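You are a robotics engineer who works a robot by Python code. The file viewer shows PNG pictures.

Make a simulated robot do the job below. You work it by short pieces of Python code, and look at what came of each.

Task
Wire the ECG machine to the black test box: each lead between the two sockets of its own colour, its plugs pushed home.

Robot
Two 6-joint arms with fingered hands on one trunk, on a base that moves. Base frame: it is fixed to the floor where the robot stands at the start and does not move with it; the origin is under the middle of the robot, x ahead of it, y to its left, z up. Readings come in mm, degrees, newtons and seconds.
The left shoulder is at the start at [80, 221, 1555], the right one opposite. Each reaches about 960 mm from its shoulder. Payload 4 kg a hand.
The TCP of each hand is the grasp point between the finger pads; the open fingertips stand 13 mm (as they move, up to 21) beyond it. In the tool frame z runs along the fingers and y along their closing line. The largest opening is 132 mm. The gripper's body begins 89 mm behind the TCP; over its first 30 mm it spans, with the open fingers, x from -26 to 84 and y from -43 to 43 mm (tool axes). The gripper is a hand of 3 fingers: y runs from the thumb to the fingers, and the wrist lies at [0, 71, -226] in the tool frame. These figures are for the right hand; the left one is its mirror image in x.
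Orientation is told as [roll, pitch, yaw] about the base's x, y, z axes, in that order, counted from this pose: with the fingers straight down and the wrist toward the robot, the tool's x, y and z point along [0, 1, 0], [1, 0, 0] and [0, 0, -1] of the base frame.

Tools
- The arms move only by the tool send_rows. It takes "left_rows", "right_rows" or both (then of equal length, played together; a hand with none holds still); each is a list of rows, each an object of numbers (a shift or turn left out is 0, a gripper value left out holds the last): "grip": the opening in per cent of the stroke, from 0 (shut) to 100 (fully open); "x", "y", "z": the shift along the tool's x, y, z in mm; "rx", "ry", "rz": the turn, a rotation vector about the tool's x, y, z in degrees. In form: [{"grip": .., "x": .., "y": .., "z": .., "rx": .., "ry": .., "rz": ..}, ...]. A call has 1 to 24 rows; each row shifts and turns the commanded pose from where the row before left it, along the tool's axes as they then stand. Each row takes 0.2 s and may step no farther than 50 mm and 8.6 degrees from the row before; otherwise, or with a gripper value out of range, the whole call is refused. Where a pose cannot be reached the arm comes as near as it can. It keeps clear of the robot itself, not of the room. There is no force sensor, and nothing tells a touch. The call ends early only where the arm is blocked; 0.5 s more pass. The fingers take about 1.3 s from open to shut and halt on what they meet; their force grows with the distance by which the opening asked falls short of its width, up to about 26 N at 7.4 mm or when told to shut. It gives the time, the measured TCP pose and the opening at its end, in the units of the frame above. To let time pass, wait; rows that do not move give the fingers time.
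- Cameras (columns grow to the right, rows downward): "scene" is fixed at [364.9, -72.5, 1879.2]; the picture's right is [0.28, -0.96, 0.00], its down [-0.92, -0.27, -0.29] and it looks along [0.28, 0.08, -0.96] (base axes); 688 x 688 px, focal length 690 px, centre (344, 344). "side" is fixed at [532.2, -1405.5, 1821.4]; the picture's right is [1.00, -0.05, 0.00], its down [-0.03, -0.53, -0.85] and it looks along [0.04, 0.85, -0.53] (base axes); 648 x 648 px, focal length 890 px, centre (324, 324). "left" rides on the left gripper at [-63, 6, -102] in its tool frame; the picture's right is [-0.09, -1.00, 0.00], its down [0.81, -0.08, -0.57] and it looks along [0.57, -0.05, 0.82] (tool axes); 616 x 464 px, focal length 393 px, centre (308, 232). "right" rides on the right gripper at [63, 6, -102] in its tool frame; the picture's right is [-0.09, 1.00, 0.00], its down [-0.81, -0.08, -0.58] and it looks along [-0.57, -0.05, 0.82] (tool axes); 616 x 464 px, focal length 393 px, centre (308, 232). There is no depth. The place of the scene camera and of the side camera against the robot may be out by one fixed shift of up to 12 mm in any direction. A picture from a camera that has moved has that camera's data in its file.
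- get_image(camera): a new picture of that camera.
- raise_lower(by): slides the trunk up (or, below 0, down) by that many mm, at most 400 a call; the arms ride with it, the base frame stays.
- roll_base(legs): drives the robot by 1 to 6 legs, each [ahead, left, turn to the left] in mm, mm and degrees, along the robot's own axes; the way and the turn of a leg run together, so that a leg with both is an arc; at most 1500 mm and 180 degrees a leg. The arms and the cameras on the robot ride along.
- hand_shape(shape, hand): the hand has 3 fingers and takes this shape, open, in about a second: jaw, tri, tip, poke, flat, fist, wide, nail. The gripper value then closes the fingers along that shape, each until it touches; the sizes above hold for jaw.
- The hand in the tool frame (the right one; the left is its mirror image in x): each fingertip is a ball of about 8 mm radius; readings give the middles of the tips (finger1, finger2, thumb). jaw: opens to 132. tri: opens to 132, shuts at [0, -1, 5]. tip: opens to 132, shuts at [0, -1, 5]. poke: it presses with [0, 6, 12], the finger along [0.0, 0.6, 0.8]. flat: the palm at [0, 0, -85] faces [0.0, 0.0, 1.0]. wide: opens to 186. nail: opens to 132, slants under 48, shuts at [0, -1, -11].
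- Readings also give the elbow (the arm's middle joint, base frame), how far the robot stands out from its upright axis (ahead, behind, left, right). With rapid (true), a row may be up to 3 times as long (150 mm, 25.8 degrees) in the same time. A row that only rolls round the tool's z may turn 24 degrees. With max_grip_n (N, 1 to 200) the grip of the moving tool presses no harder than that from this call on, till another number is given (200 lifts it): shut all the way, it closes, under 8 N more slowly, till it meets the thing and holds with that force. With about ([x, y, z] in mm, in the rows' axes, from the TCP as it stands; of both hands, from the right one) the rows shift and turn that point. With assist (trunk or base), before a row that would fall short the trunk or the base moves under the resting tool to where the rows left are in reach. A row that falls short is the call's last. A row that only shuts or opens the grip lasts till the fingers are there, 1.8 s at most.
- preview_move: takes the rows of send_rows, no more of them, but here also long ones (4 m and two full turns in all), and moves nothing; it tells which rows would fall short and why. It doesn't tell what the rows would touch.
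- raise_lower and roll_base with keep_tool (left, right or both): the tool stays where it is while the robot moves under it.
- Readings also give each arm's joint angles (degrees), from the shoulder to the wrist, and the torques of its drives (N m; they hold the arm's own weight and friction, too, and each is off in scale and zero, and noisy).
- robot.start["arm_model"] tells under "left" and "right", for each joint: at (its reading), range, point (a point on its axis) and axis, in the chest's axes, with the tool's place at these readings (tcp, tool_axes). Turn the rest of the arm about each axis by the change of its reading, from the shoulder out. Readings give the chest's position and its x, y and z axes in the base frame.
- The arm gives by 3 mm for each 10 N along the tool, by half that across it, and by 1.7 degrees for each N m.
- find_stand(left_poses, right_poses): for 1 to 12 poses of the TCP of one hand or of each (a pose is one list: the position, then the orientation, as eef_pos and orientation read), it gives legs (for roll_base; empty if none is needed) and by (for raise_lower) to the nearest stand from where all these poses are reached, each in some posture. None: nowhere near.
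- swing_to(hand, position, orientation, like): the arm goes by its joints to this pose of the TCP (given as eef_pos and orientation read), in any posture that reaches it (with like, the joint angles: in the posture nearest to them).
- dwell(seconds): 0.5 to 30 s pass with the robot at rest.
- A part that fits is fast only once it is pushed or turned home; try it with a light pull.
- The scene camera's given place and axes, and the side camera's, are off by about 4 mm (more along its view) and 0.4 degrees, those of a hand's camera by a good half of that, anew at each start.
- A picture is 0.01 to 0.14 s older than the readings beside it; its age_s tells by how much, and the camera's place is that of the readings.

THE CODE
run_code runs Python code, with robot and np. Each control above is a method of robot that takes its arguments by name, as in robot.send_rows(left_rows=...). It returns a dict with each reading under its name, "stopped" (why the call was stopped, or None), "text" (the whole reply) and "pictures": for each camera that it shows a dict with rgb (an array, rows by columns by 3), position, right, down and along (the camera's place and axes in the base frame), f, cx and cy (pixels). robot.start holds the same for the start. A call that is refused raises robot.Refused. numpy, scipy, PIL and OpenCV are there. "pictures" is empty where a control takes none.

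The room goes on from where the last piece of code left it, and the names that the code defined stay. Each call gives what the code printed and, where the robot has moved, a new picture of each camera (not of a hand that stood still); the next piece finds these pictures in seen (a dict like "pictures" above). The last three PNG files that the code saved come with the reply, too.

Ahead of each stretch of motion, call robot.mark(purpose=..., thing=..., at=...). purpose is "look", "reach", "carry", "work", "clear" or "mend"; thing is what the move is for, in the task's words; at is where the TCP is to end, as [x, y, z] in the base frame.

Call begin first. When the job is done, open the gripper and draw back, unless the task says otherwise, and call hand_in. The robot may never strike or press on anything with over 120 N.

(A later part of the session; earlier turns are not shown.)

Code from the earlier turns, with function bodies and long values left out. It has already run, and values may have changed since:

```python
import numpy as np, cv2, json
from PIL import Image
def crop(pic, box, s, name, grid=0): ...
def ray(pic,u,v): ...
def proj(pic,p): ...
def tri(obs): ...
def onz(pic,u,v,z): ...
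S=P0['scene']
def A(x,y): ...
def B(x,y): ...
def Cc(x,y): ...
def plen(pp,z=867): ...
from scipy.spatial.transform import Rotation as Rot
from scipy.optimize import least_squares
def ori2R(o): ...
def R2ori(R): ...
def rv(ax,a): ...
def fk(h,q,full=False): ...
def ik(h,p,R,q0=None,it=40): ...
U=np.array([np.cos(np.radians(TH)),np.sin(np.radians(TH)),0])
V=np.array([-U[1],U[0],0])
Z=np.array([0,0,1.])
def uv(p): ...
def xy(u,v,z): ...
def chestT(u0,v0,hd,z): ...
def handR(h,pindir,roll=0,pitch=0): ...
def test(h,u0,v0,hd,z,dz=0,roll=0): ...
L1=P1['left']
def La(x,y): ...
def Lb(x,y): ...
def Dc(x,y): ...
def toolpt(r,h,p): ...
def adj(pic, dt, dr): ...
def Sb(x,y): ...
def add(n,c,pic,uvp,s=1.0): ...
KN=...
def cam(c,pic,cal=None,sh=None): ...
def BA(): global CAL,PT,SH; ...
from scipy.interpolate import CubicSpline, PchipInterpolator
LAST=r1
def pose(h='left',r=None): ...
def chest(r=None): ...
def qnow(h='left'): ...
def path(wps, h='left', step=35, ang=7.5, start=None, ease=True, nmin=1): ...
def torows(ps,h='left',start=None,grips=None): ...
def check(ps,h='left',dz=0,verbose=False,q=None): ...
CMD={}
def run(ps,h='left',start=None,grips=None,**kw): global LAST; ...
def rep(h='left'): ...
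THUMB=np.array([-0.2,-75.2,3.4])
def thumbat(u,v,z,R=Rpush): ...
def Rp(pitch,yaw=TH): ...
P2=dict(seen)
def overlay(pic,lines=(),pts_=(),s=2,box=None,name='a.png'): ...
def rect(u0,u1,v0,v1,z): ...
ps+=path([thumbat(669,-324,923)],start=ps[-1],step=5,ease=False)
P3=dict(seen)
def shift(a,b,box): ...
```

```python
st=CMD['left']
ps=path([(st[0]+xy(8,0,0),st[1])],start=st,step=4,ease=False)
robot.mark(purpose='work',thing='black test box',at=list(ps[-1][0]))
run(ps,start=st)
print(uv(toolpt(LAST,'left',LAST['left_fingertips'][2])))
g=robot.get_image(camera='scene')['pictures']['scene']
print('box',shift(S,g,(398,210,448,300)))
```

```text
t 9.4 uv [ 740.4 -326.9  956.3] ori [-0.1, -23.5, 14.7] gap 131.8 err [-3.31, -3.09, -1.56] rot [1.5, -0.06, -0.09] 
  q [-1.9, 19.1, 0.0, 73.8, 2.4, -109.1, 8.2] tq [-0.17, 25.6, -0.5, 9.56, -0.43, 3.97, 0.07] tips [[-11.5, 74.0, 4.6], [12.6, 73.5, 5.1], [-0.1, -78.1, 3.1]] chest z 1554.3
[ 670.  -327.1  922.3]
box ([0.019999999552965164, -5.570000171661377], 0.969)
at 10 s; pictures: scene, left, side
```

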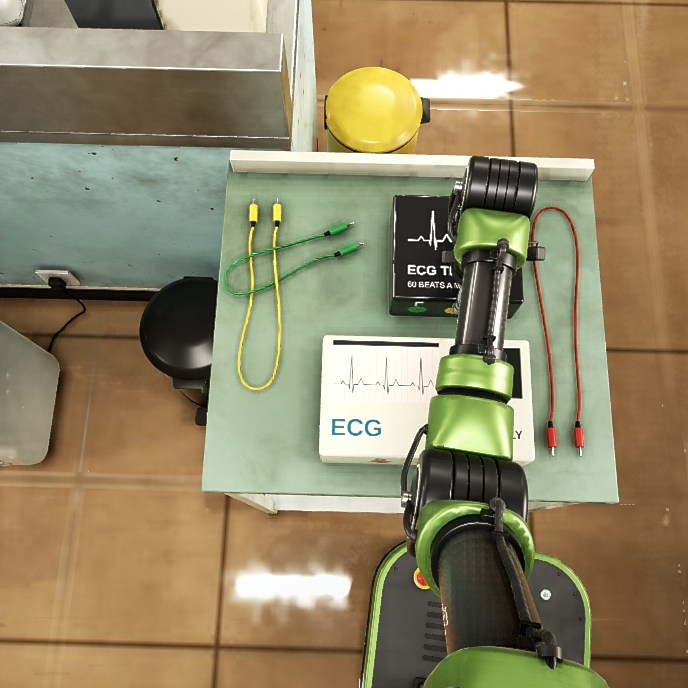

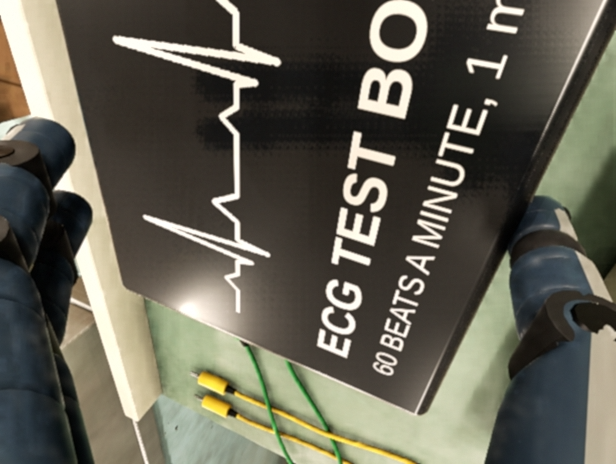

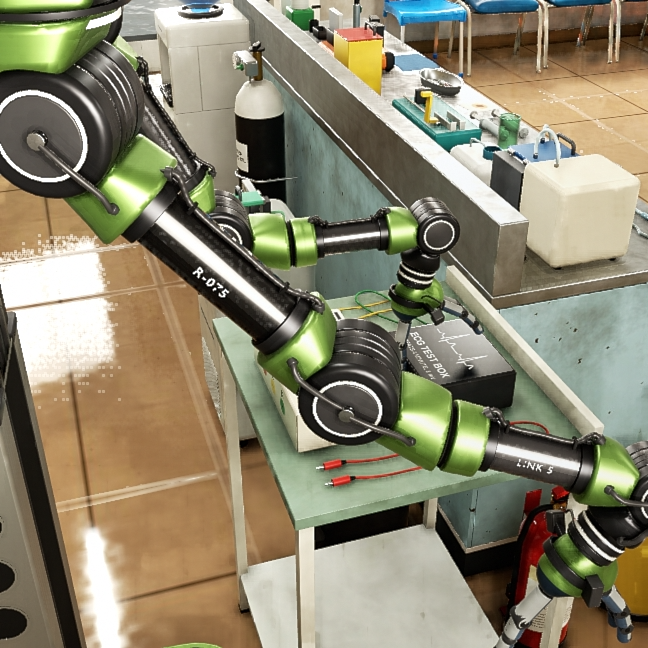

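```python
st=CMD['left']
ps=path([(st[0]+xy(31,1,0),st[1])],start=st,step=8)
robot.mark(purpose='work',thing='black test box',at=list(ps[-1][0]))
run(ps,start=st)
print(uv(toolpt(LAST,'left',LAST['left_fingertips'][2])))
g=robot.get_image(camera='scene')['pictures']['scene']
crop(g,(370,160,550,330),6,'a.png',10)
```

```text
t 11.5 uv [ 769.1 -325.   955.9] ori [-0.2, -23.4, 14.7] gap 131.8 err [-5.6, -2.17, -1.96] rot [1.6, -0.16, -0.09] 
  q [-1.2, 24.3, 0.0, 65.9, 2.2, -106.4, 7.5] tq [0.25, 26.88, -0.73, 9.83, -0.57, 3.8, 0.0] tips [[-11.5, 74.0, 4.6], [12.6, 73.5, 5.1], [0.3, -74.1, 4.8]] chest z 1554.3
[ 703.  -324.8  922.1]
at 12 s; pictures: scene, left, side, a.png
```

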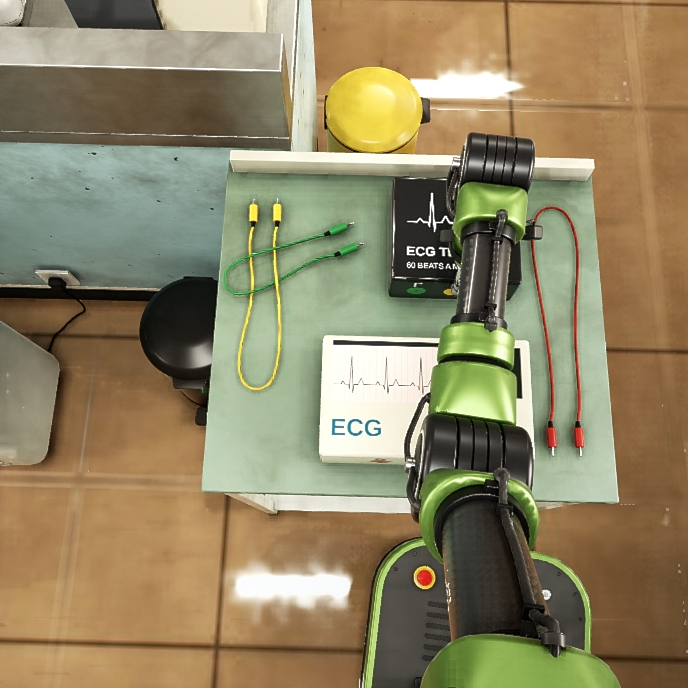

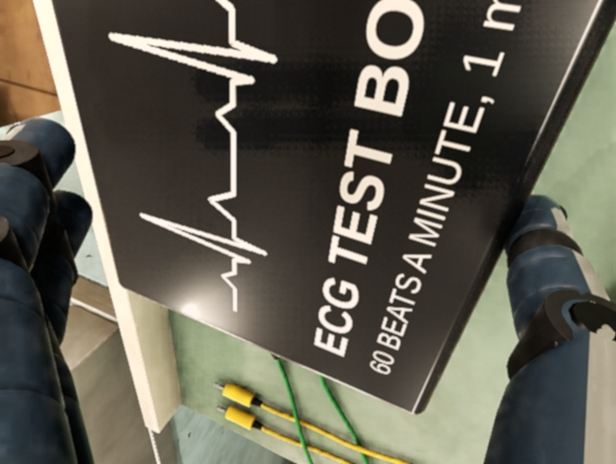

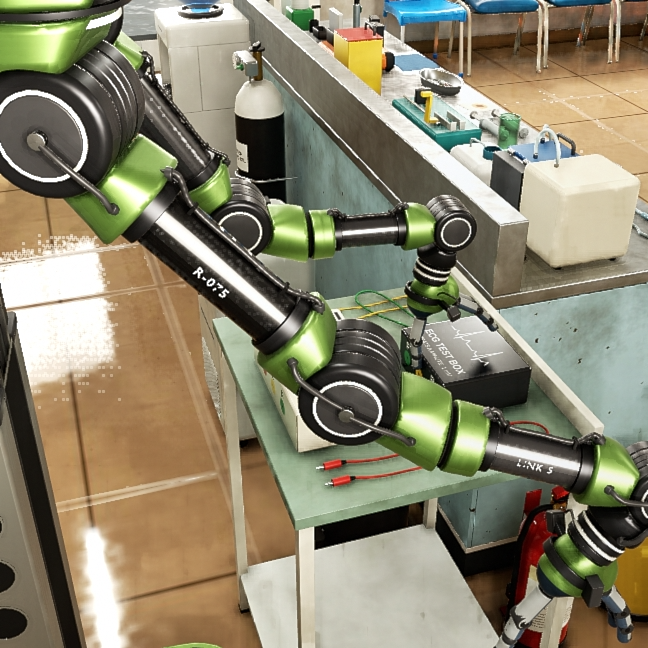

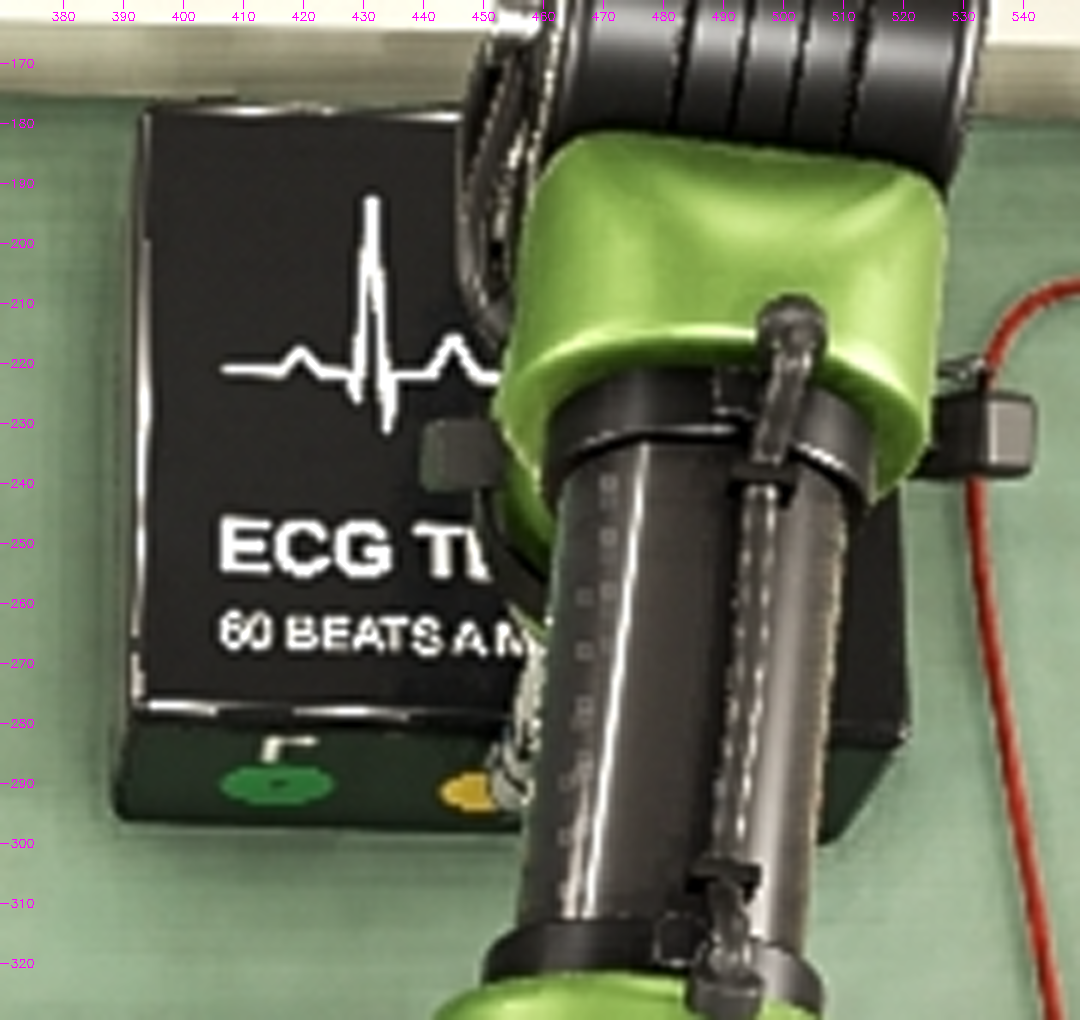

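```python
P4=dict(seen);r4=LAST
Lc=cam('left',L1)
q=[onz(Lc,*La(*p),867.5) for p in [(63,140),(228,340),(527,700),(625,812)]]
print('plug parts',[round(np.linalg.norm(a-b),1) for a,b in zip(q[:-1],q[1:])],[uv(a) for a in q])
print('box G now',uv(onz(cam('scene',g),370+277/6-0.5,160+784/6-0.5,900.5)))
OBST={'ecg':(454,623,-423,-133,860,947),'box':(708,876,-419,-231,860,941),'rail':(921,942,-562,35,860,905),'table':(409,942,-562,35,835,861)}
def sdbox(P,b):
    lo=np.array(b[0::2]);hi=np.array(b[1::2]);d=np.maximum(lo-P,P-hi)
    return np.linalg.norm(np.maximum(d,0),axis=1)+np.minimum(d.max(axis=1),0)
def handsph(tips=None):
    tips=LAST['left_fingertips'] if tips is None else tips
    s=[]
    for t in tips:
        t=np.array(t,float);b=np.array([t[0],np.sign(t[1]-1e-3)*30,-88]);
        mid=(t+b)/2
        L=np.linalg.norm(t-b);mid[1]+=np.sign(b[1])*np.sqrt(max(0,(106/2)**2-(L/2)**2))*0.7
        for k in np.linspace(0,1,4): s.append([*(t*(1-k)+mid*k),8+2*k]);s.append([*(mid*(1-k)+b*k),11])
    for y in(-20,0,20): s.append([0,y,-112,27])
    s+= [[-68,6,-106,19],[-45,6,-115,14],[0,5,-135,48],[0,35,-180,42],[0,71,-226,60],[48,0,-120,14]]
    return np.array(s)
def clear(ps,tips=None,skip=()):
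    s=handsph(tips);out={}
    for i,(p,R) in enumerate(ps):
        Pw=(p+s[:,:3]@R.T);Pw=np.c_[Pw@U,Pw@V,Pw[:,2]]
        for k,b in OBST.items():
            if k in skip: continue
            d=sdbox(Pw,b)-s[:,3];j=d.argmin()
            if k not in out or d[j]<out[k][0]: out[k]=(round(float(d[j]),1),i,s[j,:3].round().tolist())
    print('clear',out)
def jpath(wps,h='left',step=40,ang=8,start=None,q0=None,dz=0,seeds=None):
    c,Rc=chest();c=c+dz*Z
    W=[pose(h) if start is None else start]+list(wps);q=qnow(h) if q0 is None else q0;Q=[]
    for i,(p,R) in enumerate(W):
        if seeds and i in seeds: q=np.array(seeds[i],float)
        q,e,m=ik(h,Rc.T@(p-c),Rc.T@R,q,80);Q.append(q)
        if e>0.5 or m<2: print('wp',i,'err',round(e,1),'margin',round(m,1),q)
    Q=np.array(Q)
    seg=[max(np.linalg.norm(W[i+1][0]-W[i][0])/step,np.abs(Q[i+1]-Q[i]).max()/ang,1e-3) for i in range(len(W)-1)]
    t=np.r_[0,np.cumsum(seg)]
    fq=PchipInterpolator(t,Q) if len(W)>2 else (lambda s:Q[0]+(Q[1]-Q[0])*s/t[-1])
    def F(s):
        p,R=fk(h,fq(s));return c+Rc@p,Rc@R
    ss=np.linspace(0,t[-1],200);pr=[F(s) for s in ss]
    pp=np.array([a for a,b in pr]);rr=Rot.from_matrix([b for a,b in pr])
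    cc=np.maximum(np.linalg.norm(np.diff(pp,axis=0),axis=1)/step,np.degrees((rr[:-1].inv()*rr[1:]).magnitude())/ang)
    cc=np.r_[0,np.cumsum(cc+1e-9)];n=int(np.ceil(cc[-1]));w=np.ones(n+1);w[0]=w[-1]=0.5
    s=np.interp(np.cumsum(w)/w.sum()*cc[-1],cc,ss)
    out=[F(x) for x in s];out[-1]=W[-1]
    return out
def lean(R,deg,axis=None):  # lean the fingers toward +u
    return Rot.from_rotvec(np.radians(deg)*(-V if axis is None else axis)).as_matrix()@R
g1dir=np.degrees(np.arctan2(*(uv(q[0])-uv(q[3]))[[1,0]]));print(g1dir)
Dg=(q[0]-q[3]);Dg/=np.linalg.norm(Dg)
g1grip=q[1]-21.5*Dg;print(uv(g1grip))
Rg1=handR('left',g1dir)
ps=jpath([thumbat(685,-324,935,Rp(27)),thumbat(682,-316,972,lean(Rp(0,5),32)),(xy(760,-235,1040),lean(Rp(0,-55),22)),(g1grip+xy(-4,0,125),Rg1)],seeds={3:[10,20,70,-20,-100,-70],4:[10,30,50,-20,-80,-150]})
w=check(ps,verbose=True);clear(ps[1:])
check([(g1grip+Z*-8,Rg1)],q=w[2],dz=-55)
```

```text
plug parts [np.float64(13.8), np.float64(28.3), np.float64(10.0)] [array([ 835.7, -171.9,  867.5]), array([ 829.7, -159.5,  867.5]), array([ 817.4, -134.1,  867.5]), array([ 812.7, -125.2,  867.5])]
box G now [ 709.5 -268.1  900.5]
-63.811856044166504
[ 820.2 -140.2  867.5]
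[ 753.  -323.5  966.1] [  -1.2   20.4   73.     2.  -107.3    7.7] 0.0 7.7
[ 745.  -328.8 1001.8] [  -3.    16.3   84.2   -1.8 -110.3    4.3] 0.0 4.7
[ 744.1 -323.4 1014.8] [  -3.7   15.4   87.3   -7.5 -111.2   -2.7] 0.0 3.8
[ 748.  -309.5 1017.7] [  -3.4   15.5   87.3  -13.4 -110.6  -10.9] 0.0 4.4
[ 752.3 -294.9 1021.5] [  -3.    15.7   87.3  -19.1 -109.5  -19.2] 0.0 5.5
[ 756.1 -280.4 1025.9] [  -2.4   15.9   87.3  -24.4 -108.2  -27.6] 0.0 6.8
[ 758.8 -266.5 1030.2] [  -1.7   16.2   87.2  -29.2 -106.6  -36.2] 0.0 8.4
[ 760.4 -253.9 1034.2] [  -0.9   16.5   87.2  -33.2 -104.8  -44.8] 0.0 10.2
[ 760.8 -243.4 1037.5] [  -0.1   16.9   87.2  -36.2 -102.9  -53.6] 0.0 12.1
[ 760.3 -236.3 1039.6] [   0.7   17.2   87.2  -37.9 -100.9  -62.4] 0.0 14.1
[ 759.5 -233.3 1040.1] [  1.6  17.6  87.  -38.  -98.7 -71. ] 0.0 16.3
[ 759.  -228.9 1039.2] [  2.5  18.1  86.5 -37.8 -96.1 -79.3] 0.0 18.9
[ 759.1 -222.8 1037.1] [  3.5  18.7  85.5 -37.4 -93.3 -87.6] 0.0 21.7
[ 759.9 -215.3 1034. ] [  4.5  19.4  84.2 -36.7 -90.1 -95.7] 0.0 24.9
[ 761.6 -206.7 1030.1] [   5.6   20.2   82.6  -35.6  -86.6 -103.7] 0.0 28.4
[ 764.4 -197.1 1025.5] [   6.8   21.    80.7  -34.1  -82.8 -111.7] 0.0 32.2
[ 768.7 -186.9 1020.3] [   8.1   21.9   78.6  -32.1  -78.6 -119.7] 0.0 36.4
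[ 774.6 -176.3 1014.5] [   9.4   22.9   76.2  -29.6  -74.2 -127.9] 0.0 40.8
[ 782.7 -165.6 1008.1] [  10.9   24.    73.5  -26.3  -69.3 -136.3] 0.0 35.7
[ 793.4 -155.1 1001.6] [  12.5   25.2   70.6  -22.   -64.  -145. ] 0.0 27.0
[ 807.6 -145.   995.3] [  14.2   26.5   67.3  -16.6  -58.  -154.3] 0.0 17.7
[ 816.2 -140.2  992.5] [  15.2   27.2   65.5  -13.2  -54.8 -159.1] 0.0 12.9
check: rows 22 margin 3.8 max joint step 11.2 err 0.0 end q [  15.2   27.2   65.5  -13.2  -54.8 -159.1]
clear {'ecg': (54.3, 0, [0.0, -74.0, 5.0]), 'box': (22.7, 0, [0.0, -74.0, 5.0]), 'rail': (83.1, 20, [0.0, -74.0, 5.0]), 'table': (91.1, 0, [0.0, -74.0, 5.0])}
check: rows 1 margin 18.7 max joint step 20.4 err 0.0 end q [  15.1   31.5   45.1  -17.3  -39.3 -153.3]
at 12 s; pictures: none, as the robot has not moved
```

```python
st=pose()
ps=path([thumbat(686,-324,930,Rp(26)),thumbat(682,-320,968,Rp(31,10))],step=35)
clear(ps[1:])
robot.mark(purpose='clear',thing='black test box',at=list(ps[-1][0]))
run(ps)
hov=(g1grip+xy(0,0,85),Rg1)
robot.mark(purpose='reach',thing='green lead',at=list(hov[0]))
LAST=robot.hand_shape(shape='nail',hand='left');rep()
ps=jpath([(xy(760,-235,1025),lean(Rp(0,-55),20)),(g1grip+xy(-15,-12,115),lean(handR('left',g1dir+8),2)),hov],seeds={1:[0,17,87,-38,-100,-62],2:[14,27,65,-13,-55,-152]})
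w=check(ps);clear(ps)
pv=robot.preview_move(left_rows=torows(ps[:24]));print(pv['text'])
if 'would fall short' not in pv['text']:
    n=len(ps);run(ps,grips=list(np.interp(np.arange(n),[0,n-5],[97,19])))
```

```text
clear {'ecg': (56.0, 0, [0.0, -74.0, 5.0]), 'box': (27.9, 0, [0.0, -74.0, 5.0]), 'rail': (168.6, 0, [13.0, 74.0, 5.0]), 'table': (98.4, 0, [0.0, -74.0, 5.0])}
t 13.6 uv [ 750.6 -323.1 1015.3] ori [0.2, -32.8, 10.0] gap 131.8 err [6.06, 1.7, 5.65] rot [-1.8, 0.2, -0.0] 
  q [-1.3, 14.6, 0.0, 88.8, 0.2, -110.5, 2.8] tq [-1.55, 14.25, -0.87, 6.14, 0.13, -0.31, 0.05] tips [[-11.5, 74.0, 4.6], [12.6, 73.5, 5.1], [-0.1, -75.3, 3.7]] chest z 1554.6
t 14.5 uv [ 750.4 -323.4 1015.3] ori [0.2, -32.7, 9.9] gap 131.8 err [5.89, 1.43, 5.65] rot [-1.7, 0.15, 0.08] 
  q [-1.4, 14.6, 0.0, 88.9, 0.2, -110.5, 2.8] tq [-1.14, 15.02, -0.52, 5.72, 0.1, -0.23, 0.03] tips [[-11.5, 74.0, 4.6], [12.6, 73.5, 5.1], [-0.1, -75.3, 3.7]] chest z 1554.6
check: rows 21 margin 4.7 max joint step 9.0 err 0.0 end q [  15.1   28.3   57.2  -14.7  -47.7 -156.8]
clear {'ecg': (65.3, 0, [-0.0, -75.0, 4.0]), 'box': (27.4, 0, [-0.0, -75.0, 4.0]), 'rail': (47.0, 20, [-0.0, -75.0, 4.0]), 'table': (78.4, 20, [13.0, 74.0, 5.0])}
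every row is in reach
left fingertips at the last pose, as now bent (base frame): [[767.0, 32.0, 944.0], [782.0, 14.0, 944.0], [887.0, 120.0, 945.0]]
t 20.3 uv [ 822.5 -139.2  948.8] ori [0.2, -0.1, -139.1] gap 25.2 err [2.23, 1.02, -3.7] rot [-0.1, 0.2, -0.11] 
  q [15.0, 28.1, 0.0, 57.3, -14.8, -47.5, -156.4] tq [-1.07, 19.29, -0.41, 6.04, -0.17, 0.3, 0.06] tips [[-12.6, 20.1, -11.1], [12.5, 19.9, -10.7], [0.1, -21.5, -11.4]] chest z 1554.8
at 20 s; pictures: scene, left, side
```

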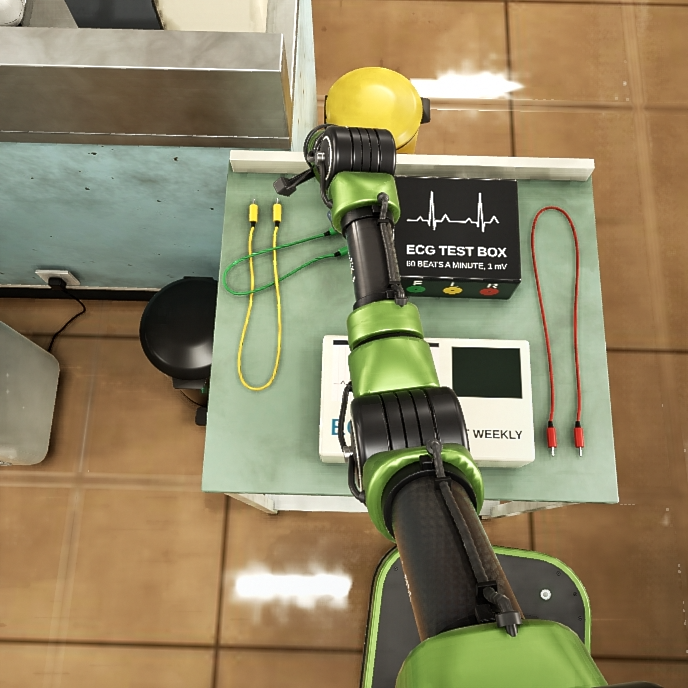

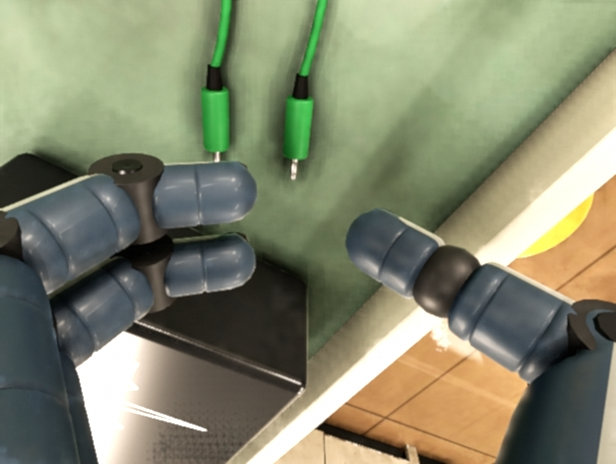

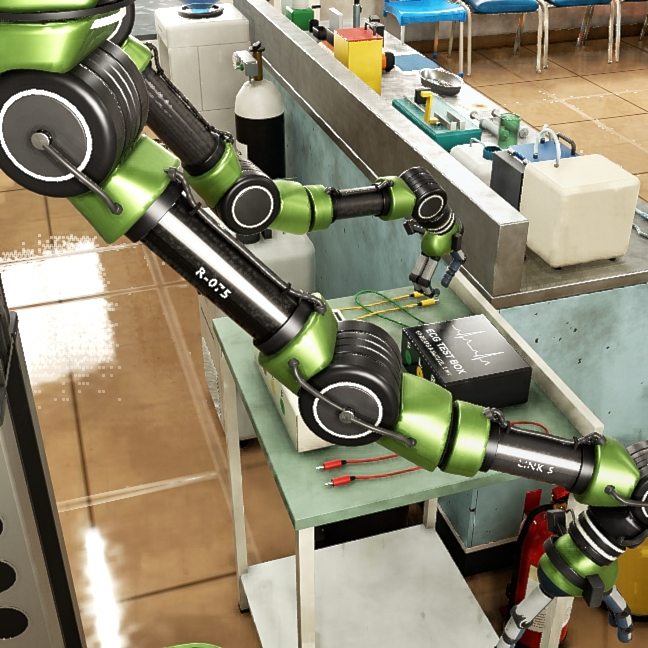

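```python
P5=dict(seen);r5=LAST
p,R=pose();tips=np.array(LAST['left_fingertips'])
key='left fingertips at the last pose, as now bent (base frame)'
for row in [dict(x=0),dict(z=-100,x=60,rz=60),dict(z=-100,x=60,ry=30)]:
    pv=robot.preview_move(left_rows=[row])
    d=np.array([row.get(k,0) for k in 'xyz'],float);w=np.radians([row.get('r'+k,0) for k in 'xyz'])
    R2=R@Rot.from_rotvec(w).as_matrix()
    print(row,(np.array(pv[key])-(p+R@d+tips@R2.T)).round(1).tolist())
L5=P5['left']
crop(L5,(180,40,340,200),7,'a.png',10)
```

```text
{'x': 0} [[0.5, -2.0, 0.1], [-1.1, -1.2, 0.4], [-0.3, -1.6, 0.8]]
{'z': -100, 'x': 60, 'rz': 60} [[-0.3, -2.2, -0.0], [-0.3, -1.4, 0.3], [-1.5, -1.5, 0.5]]
{'z': -100, 'x': 60, 'ry': 30} [[-0.2, -1.9, -0.3], [-0.7, -1.5, -0.6], [-0.8, -2.0, 0.1]]
at 20 s; pictures: scene, side, a.png
```

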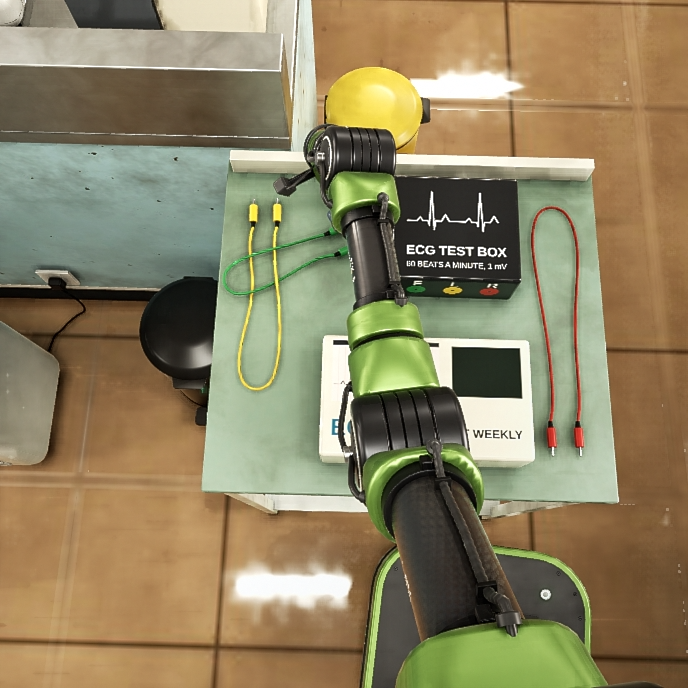

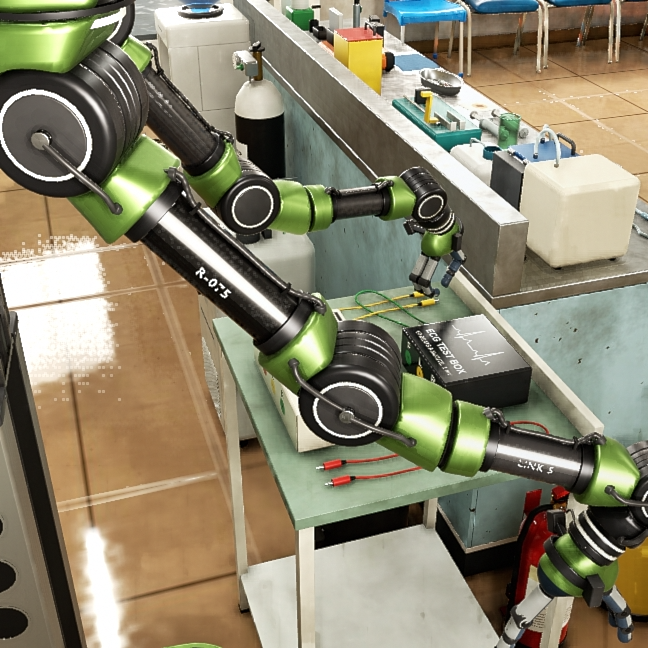

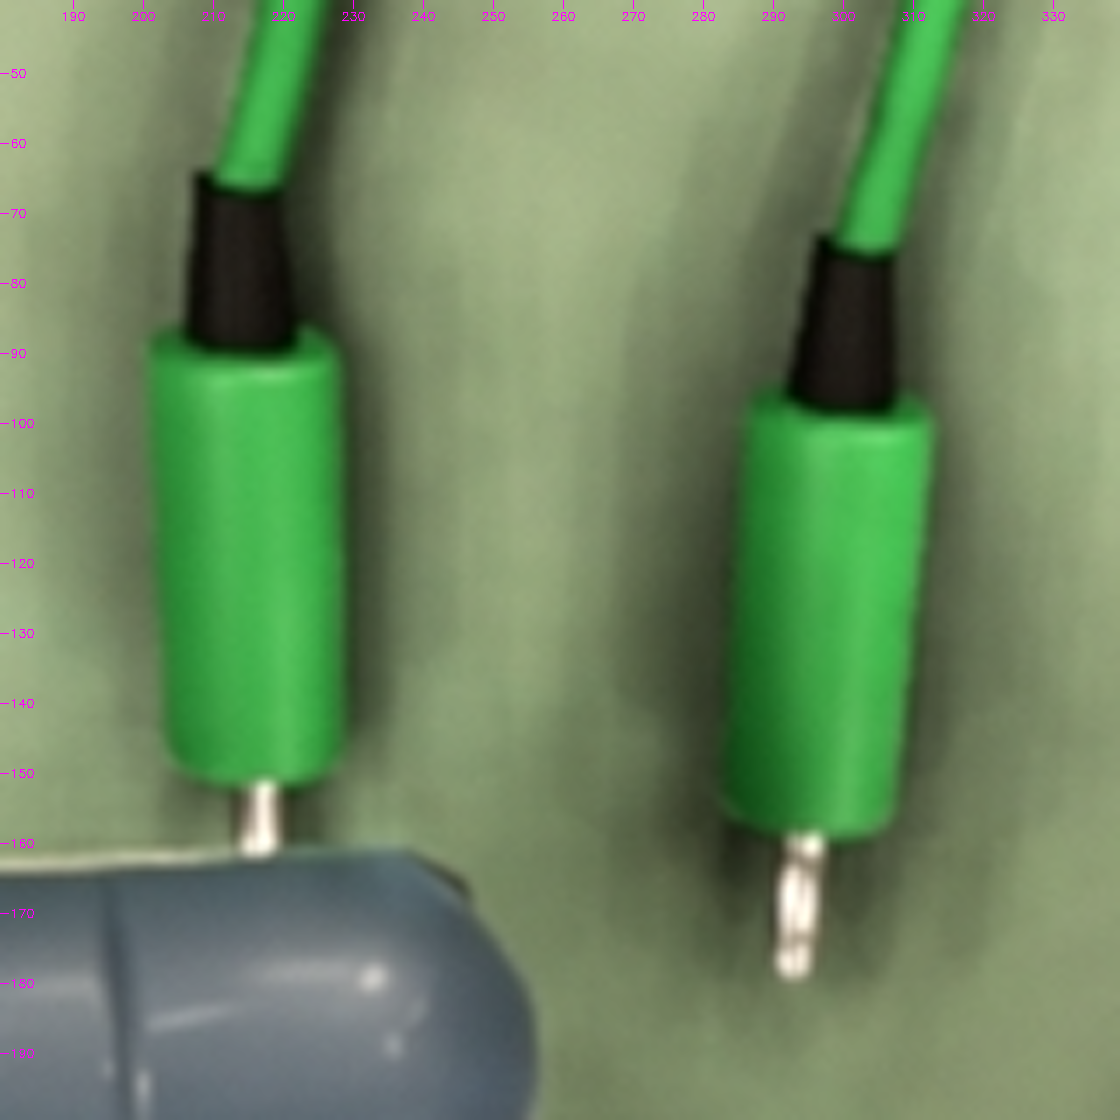

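```python
def Ld(x,y): return (180+x/7-0.5,40+y/7-0.5)
add('g1 tip','left',L5,Ld(793,972));add('g1 rel','left',L5,Ld(859,238));add('g2 rel','left',L5,Ld(239,178))
L2=P2['left'];L3=P3['left']
add('y2 rel','left',L2,(553/2-0.5,664/2-0.5),1.2);add('y1 rel','left',L2,(552/2-0.5,711/2-0.5),1.2)
add('g1 rel','left',L2,(581/2-0.5,574/2-0.5),1.2);add('g2 rel','left',L2,(641/2-0.5,583/2-0.5),1.2)
add('box Y','left',L2,(1035/2-0.5,306/2-0.5),1.5)
BA()
for n in ['g1 tip','g1 rel','g2 rel','y1 rel','y2 rel','box Y','box G']: print(n,uv(PT[n]))
print(tri([(cam('left',L5),*Ld(859,238)),(cam('left',L1),*La(625,812))]))
overlay(cam('left',L5),[],[toolpt(LAST,'left',t) for t in LAST['left_fingertips']]+[PT['g1 tip'],PT['g1 rel'],PT['g2 rel']],s=3,box=(80,40,480,340))
```

```text
rms 0.38 flat z 867.5 shift [ 2.1 -5.8 -5.3] {'scene': [0.97, 0.35, 4.96, -0.3, 0.06, -0.17], 'side': [-0.0, -0.56, -1.32, -0.01, -0.01, 0.22], 'left': [1.87, 0.55, 2.1, -0.08, 0.13, -0.01], 'right': [0.74, -0.88, -4.59, 0.04, -0.01, 0.04]}
g1 tip [ 833.9 -170.5  867.6]
g1 rel [ 811.2 -123.8  867.5]
g2 rel [ 776.5 -141.   867.6]
y1 rel [821.4 -10.  867.6]
y2 rel [823.2 -48.  867.4]
box Y [ 667.3 -322.8  900.5]
box G [ 668.1 -267.6  900.2]
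(array([816.1,  84.7, 867.5]), array([0., 0.]))
at 20 s; pictures: a.png
```

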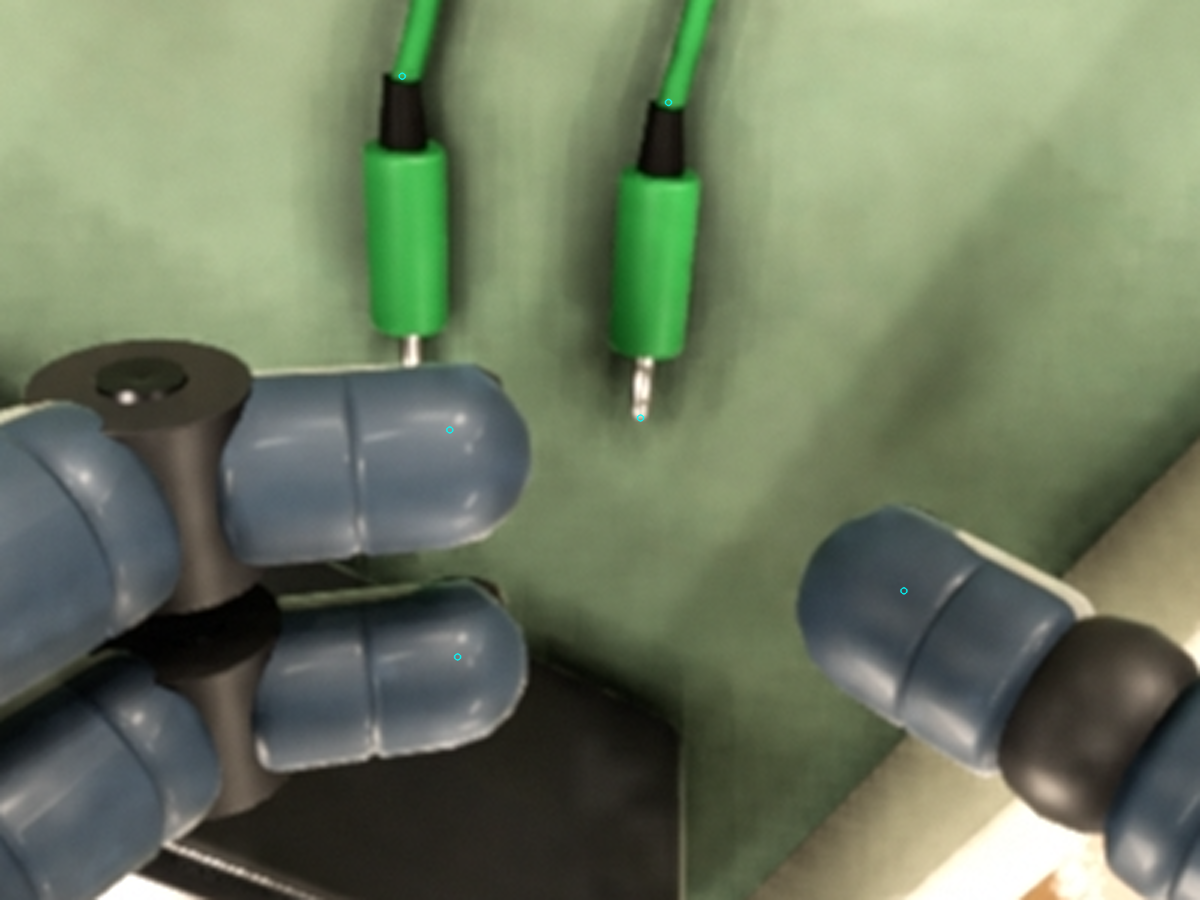

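```python
def Le(x,y): return (80+x/3-0.5,40+y/3-0.5)
for t,pp in [((-12.2,20,-11),(440,457)),((12.2,20,-11),(446,663)),((0,-21.3,-11.3),(885,593))]:
    KN.append(('left',L5,toolpt(r5,'left',t),*Le(*pp),1.5))
BA()
for n in ['g1 tip','g1 rel','g2 rel','y1 rel','y2 rel','box Y','box G','ecg R','ecg Y']: print(n,uv(PT[n]))
Lc=cam('left',L5);ZP=PT['g1 rel'][2]
tip=onz(Lc,*Ld(793,972),ZP);rel=onz(Lc,*Ld(859,238),ZP);print(uv(tip),uv(rel),np.linalg.norm(tip-rel))
Dg=(tip-rel)/np.linalg.norm(tip-rel);g1dir=np.degrees(np.arctan2(Dg@V,Dg@U));print(g1dir)
ctr=(tip+rel)/2   # 26 mm from the tip
GR=35.5
gp=ctr-(GR-26)*Dg
Rg1=handR('left',g1dir)
tcp=gp-Rg1@np.array([0,-0.6,0]);tcp[2]=ZP-6-3
print(uv(tcp))
ps=path([(tcp+Z*25,Rg1),(tcp,Rg1)],step=25)
check(ps);print(robot.preview_move(left_rows=torows(ps))['text'])
```

```text
rms 0.51 flat z 865.9 shift [ 2.5 -6.4 -5.1] {'scene': [0.98, 0.43, 5.25, -0.33, 0.01, -0.18], 'side': [0.12, -0.63, -1.63, -0.04, -0.03, 0.24], 'left': [2.93, -0.15, 1.96, -0.1, 0.06, -0.12], 'right': [0.59, -1.21, -4.46, 0.05, -0.01, 0.04]}
g1 tip [ 834.5 -170.6  865.7]
g1 rel [ 811.5 -123.4  865.7]
g2 rel [ 776.6 -140.8  865.8]
y1 rel [821.4  -9.2 866.2]
y2 rel [823.3 -47.4 865.9]
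box Y [ 667.2 -323.1  899.2]
box G [ 668.1 -267.4  899. ]
ecg R [ 453.2 -217.6  899.1]
ecg Y [ 453.2 -278.   900.3]
[ 834.4 -170.2  865.7] [ 811.6 -123.3  865.7] 52.17962212966819
-64.07486233009605
[ 818.3 -138.4  856.7]
check: rows 5 margin 10.1 max joint step 14.8 err 1.5 end q [  15.2   43.3   12.1  -33.3  -19.6 -135.3]
every row is in reach
left fingertips at the last pose, as now bent (base frame): [[803.0, 68.0, 868.0], [819.0, 49.0, 868.0], [842.0, 85.0, 869.0]]
at 20 s; pictures: scene, side
```

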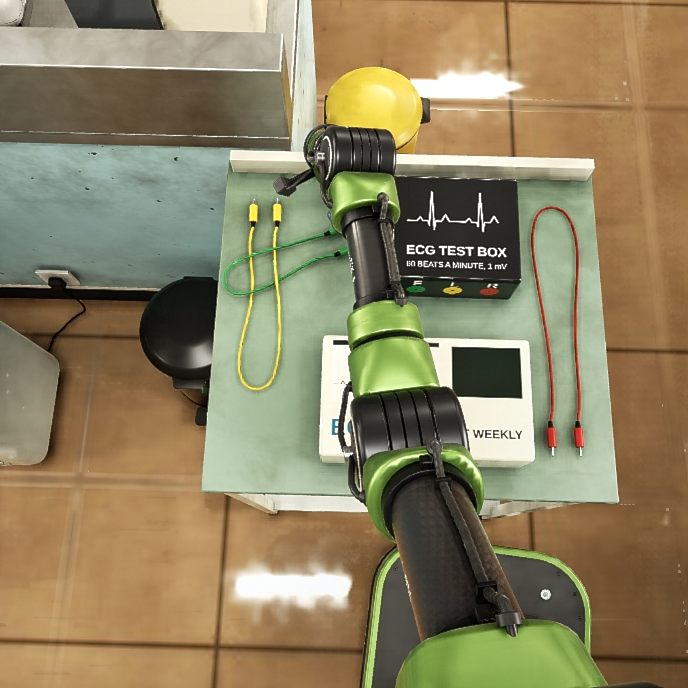

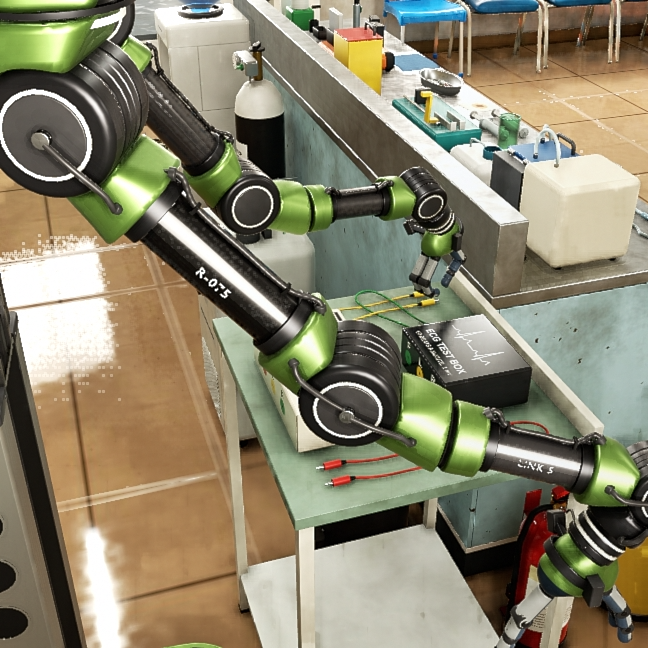

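```python
robot.mark(purpose='reach',thing='green lead',at=list(tcp))
LAST=robot.raise_lower(by=-50);rep()
ps=path([(tcp+Z*9,Rg1)],step=16)
check(ps);run(ps)
```

```text
t 21.6 uv [ 824.  -139.6  898.1] ori [0.2, -0.1, -139.1] gap 25.2 err [3.78, 0.62, -54.4] rot [-0.1, 0.2, -0.11] 
  q [15.0, 28.1, 0.0, 57.2, -14.8, -47.5, -156.4] tq [-1.22, 19.81, -0.89, 5.84, -0.19, 0.32, 0.06] tips [[-12.6, 20.1, -11.1], [12.5, 19.9, -10.7], [0.1, -21.5, -11.4]] chest z 1505.6
check: rows 4 margin 16.1 max joint step 3.3 err 0.0 end q [  15.3   29.9   48.1  -16.5  -40.4 -154.4]
t 22.9 uv [ 818.  -138.8  867.2] ori [0.0, -0.2, -139.5] gap 25.2 err [-0.23, -0.35, 1.49] rot [-0.2, -0.0, 0.03] 
  q [15.3, 28.7, 0.0, 50.8, -15.8, -41.7, -155.3] tq [-1.35, 18.93, -0.43, 5.57, -0.13, 0.32, 0.05] tips [[-12.6, 20.1, -11.1], [12.5, 19.9, -10.7], [0.1, -21.5, -11.4]] chest z 1505.6
at 23 s; pictures: scene, right, left, side
```

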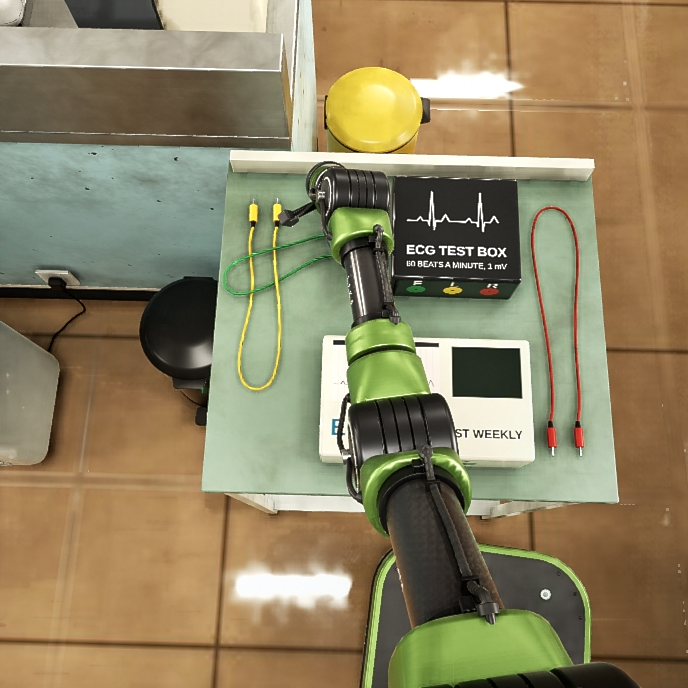

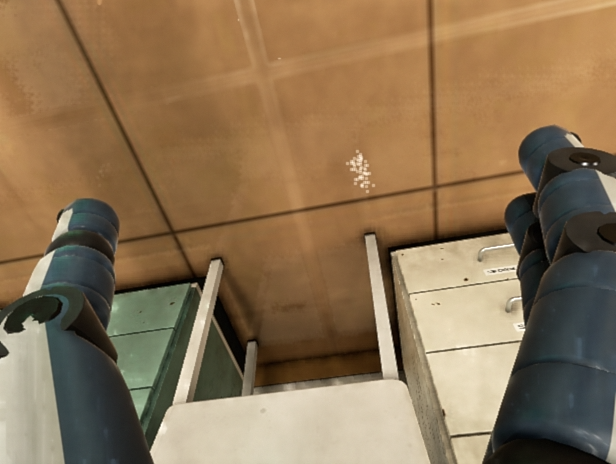

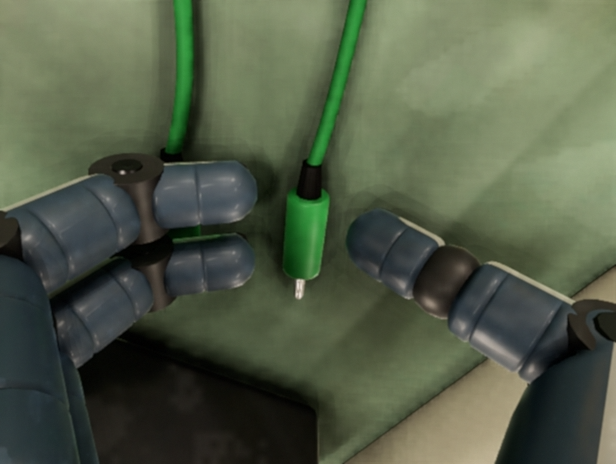

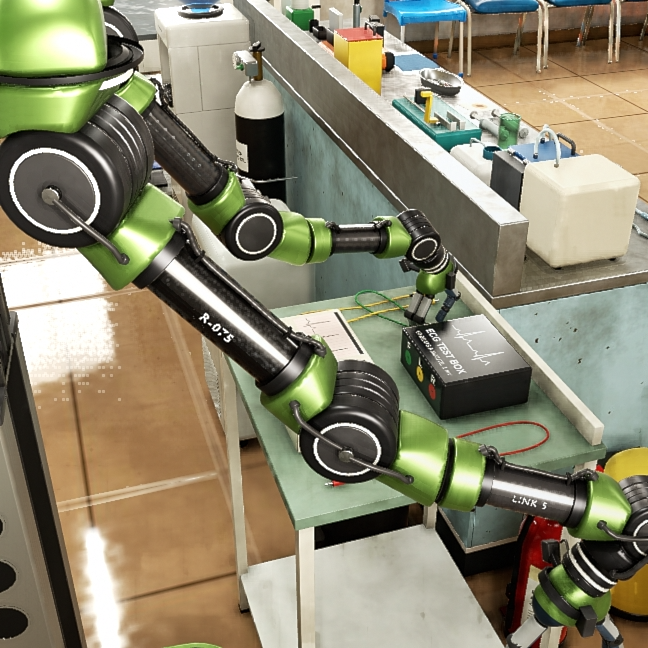

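```python
P6=dict(seen);r6=LAST;L6=P6['left']
from scipy.ndimage import map_coordinates, gaussian_filter
DIM=dict(rb=6.0,lb=28.0,lp=14.0,rp=1.8,lr=10.0)
def sil(pic,F,d,dim,parts=('side','front','pin','tip','back')):
    # F = centre of the body's front face, d = unit direction of the pin. gives points (3D) and outward neighbours
    C=pic['position'];out=[]
    def frame(X):
        w=C-X;w=w-(w@d)*d;L=np.linalg.norm(w);return w/L,np.cross(d,w/L),L
    def lines(r,s0,s1,n,tag):
        for s in np.linspace(s0,s1,n):
            X=F+s*d;e1,e2,L=frame(X);c=r/L;sn=np.sqrt(1-c*c)
            for sg in(1,-1):
                nn=c*e1+sg*sn*e2;out.append((X+r*nn,X+(r+0.5)*nn,tag))
    rb=dim['rb']
    if 'side' in parts: lines(rb,-dim['lb']+2.5,-2.5,12,'side')
    if 'pin' in parts: lines(dim['rp'],7.5,dim['lp']-2.5,4,'pin')
    e1,e2,L=frame(F);front_seen=(C-F)@d>0
    if 'front' in parts:
        for a in np.radians([-55,-45,-35,35,45,55]):
            nn=(np.cos(a)*e1*(-1 if front_seen else 1)+np.sin(a)*e2);X=F+rb*nn-0.3*d;out.append((X,X+0.5*d,'front'))
    if 'tip' in parts:
        X=F+(dim['lp']-1.0)*d;w=(X-C)/np.linalg.norm(X-C);t=d-(d@w)*w;t/=np.linalg.norm(t)
        out+= [(X+1.2*t,X+1.7*t,'tip')]*2
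    if 'back' in parts:
        Bk=F-dim['lb']*d;e1,e2,L=frame(Bk);bs=(C-Bk)@d<0
        for a in np.radians([-62,-52,52,62]):
            nn=(np.cos(a)*e1*(-1 if bs else 1)+np.sin(a)*e2);X=Bk+(rb-0.3)*nn;out.append((X,X-0.5*d,'back'))
    return out
def edges(pic,sp,rng=4):
    im=pic['rgb'].astype(float);ts=np.arange(-rng,rng+0.01,0.25);res=[]
    for X,X2,tag in sp:
        a=proj(pic,X);n=proj(pic,X2)-a;n/=np.linalg.norm(n);t=np.array([-n[1],n[0]])
        prof=0
        for k in((-1,0,1) if tag in('side','pin') else (0,)):
            xs=a[0]+k*t[0]+ts*n[0]-0.0;ys=a[1]+k*t[1]+ts*n[1]-0.0
            prof=prof+np.array([map_coordinates(im[...,c],[ys,xs],order=1,mode='nearest') for c in range(3)]).T
        if tag in('pin','tip'): f=prof[:,0]+prof[:,2]-prof[:,1]*0.6; gmag=-np.gradient(gaussian_filter(f,2))
        else:
            ch=prof/(prof.sum(1,keepdims=True)+40)
            gmag=np.linalg.norm(np.gradient(gaussian_filter(prof/prof.max()*0.35,(2,0)),axis=0),axis=1)*0.5+np.linalg.norm(np.gradient(gaussian_filter(ch,(2,0)),axis=0),axis=1)
        i=gmag[1:-1].argmax()+1;den=gmag[i-1]-2*gmag[i]+gmag[i+1]
        off=ts[i]+(0.25*0.5*(gmag[i-1]-gmag[i+1])/den if den<0 else 0)
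        res.append((a+n*np.clip(off,-rng,rng),n))
    return res
def drawplug(pic,F,d,dim,name,s=6,extra=(),half=70,ed=None):
    c0=proj(pic,F-8*d);x0=int(max(0,c0[0]-half));y0=int(max(0,c0[1]-half-15));box=(x0,y0,x0+2*half,y0+2*half+30)
    c=cv2.resize(pic['rgb'][box[1]:box[3],box[0]:box[2]],None,fx=s,fy=s,interpolation=cv2.INTER_CUBIC).copy()
    def f(q): return (int(round((q[0]-x0+0.5)*s-0.5)),int(round((q[1]-y0+0.5)*s-0.5)))
    for X,_,tag in sil(pic,F,d,dim): cv2.circle(c,f(proj(pic,X)),2,(255,0,255),-1)
    for X in [F+dim['lp']*d,F-(dim['lb']+dim['lr'])*d]+list(extra): cv2.circle(c,f(proj(pic,X)),4,(0,255,255),1)
    if ed:
        for q,n in ed: cv2.circle(c,f(q),1,(0,0,255),-1)
    Image.fromarray(c).save(name)
def dirv(yaw,pit): return xy(np.cos(np.radians(yaw))*np.cos(np.radians(pit)),np.sin(np.radians(yaw))*np.cos(np.radians(pit)),np.sin(np.radians(pit)))
views=[cam('left',L1),cam('left',L5),cam('left',L6)]
x=np.r_[ctr+12*Dg,g1dir,0,6,28,14,1.8,np.zeros(4)]
def unpack(x,i):
    dim=dict(rb=x[5],lb=x[6],lp=x[7],rp=x[8],lr=10);F=x[:3].copy()
    if i<2: F[:2]+=x[9+2*i:11+2*i]
    return F,dirv(x[3],x[4]),dim
for it in range(4):
    E=[edges(v,sil(v,*unpack(x,i)),4 if it<2 else 2) for i,v in enumerate(views)]
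    def f(x):
        res=[]
        for i,v in enumerate(views):
            res+=[(proj(v,X)-q)@n/0.4 for (X,_,t),(q,n) in zip(sil(v,*unpack(x,i)),E[i])]
        return np.r_[res,x[9:11]/1.0,x[11:13]/0.3]
    o=least_squares(f,x,loss='soft_l1');x=o.x
print(uv(x[:3]),np.round(x[3:],2).tolist(),np.sqrt(np.mean(o.fun**2)))
for i,n in enumerate('abc'): drawplug(views[i],*unpack(x,i),n+'.png',ed=E[i])
F,d,dim=unpack(x,2);p,R=pose();print('in tool',R.T@(F-p),np.round(R.T@d,3).tolist())
```

```text
[ 827.3 -157.6  867.9] [-63.67, 2.18, 6.21, 27.61, 12.91, 1.23, 0.27, -1.3, 0.87, 0.35] 1.1814627020221664
in tool [20.9 -0.1 -0.7] [0.999, -0.007, -0.038]
at 23 s; pictures: a.png, b.png, c.png
```

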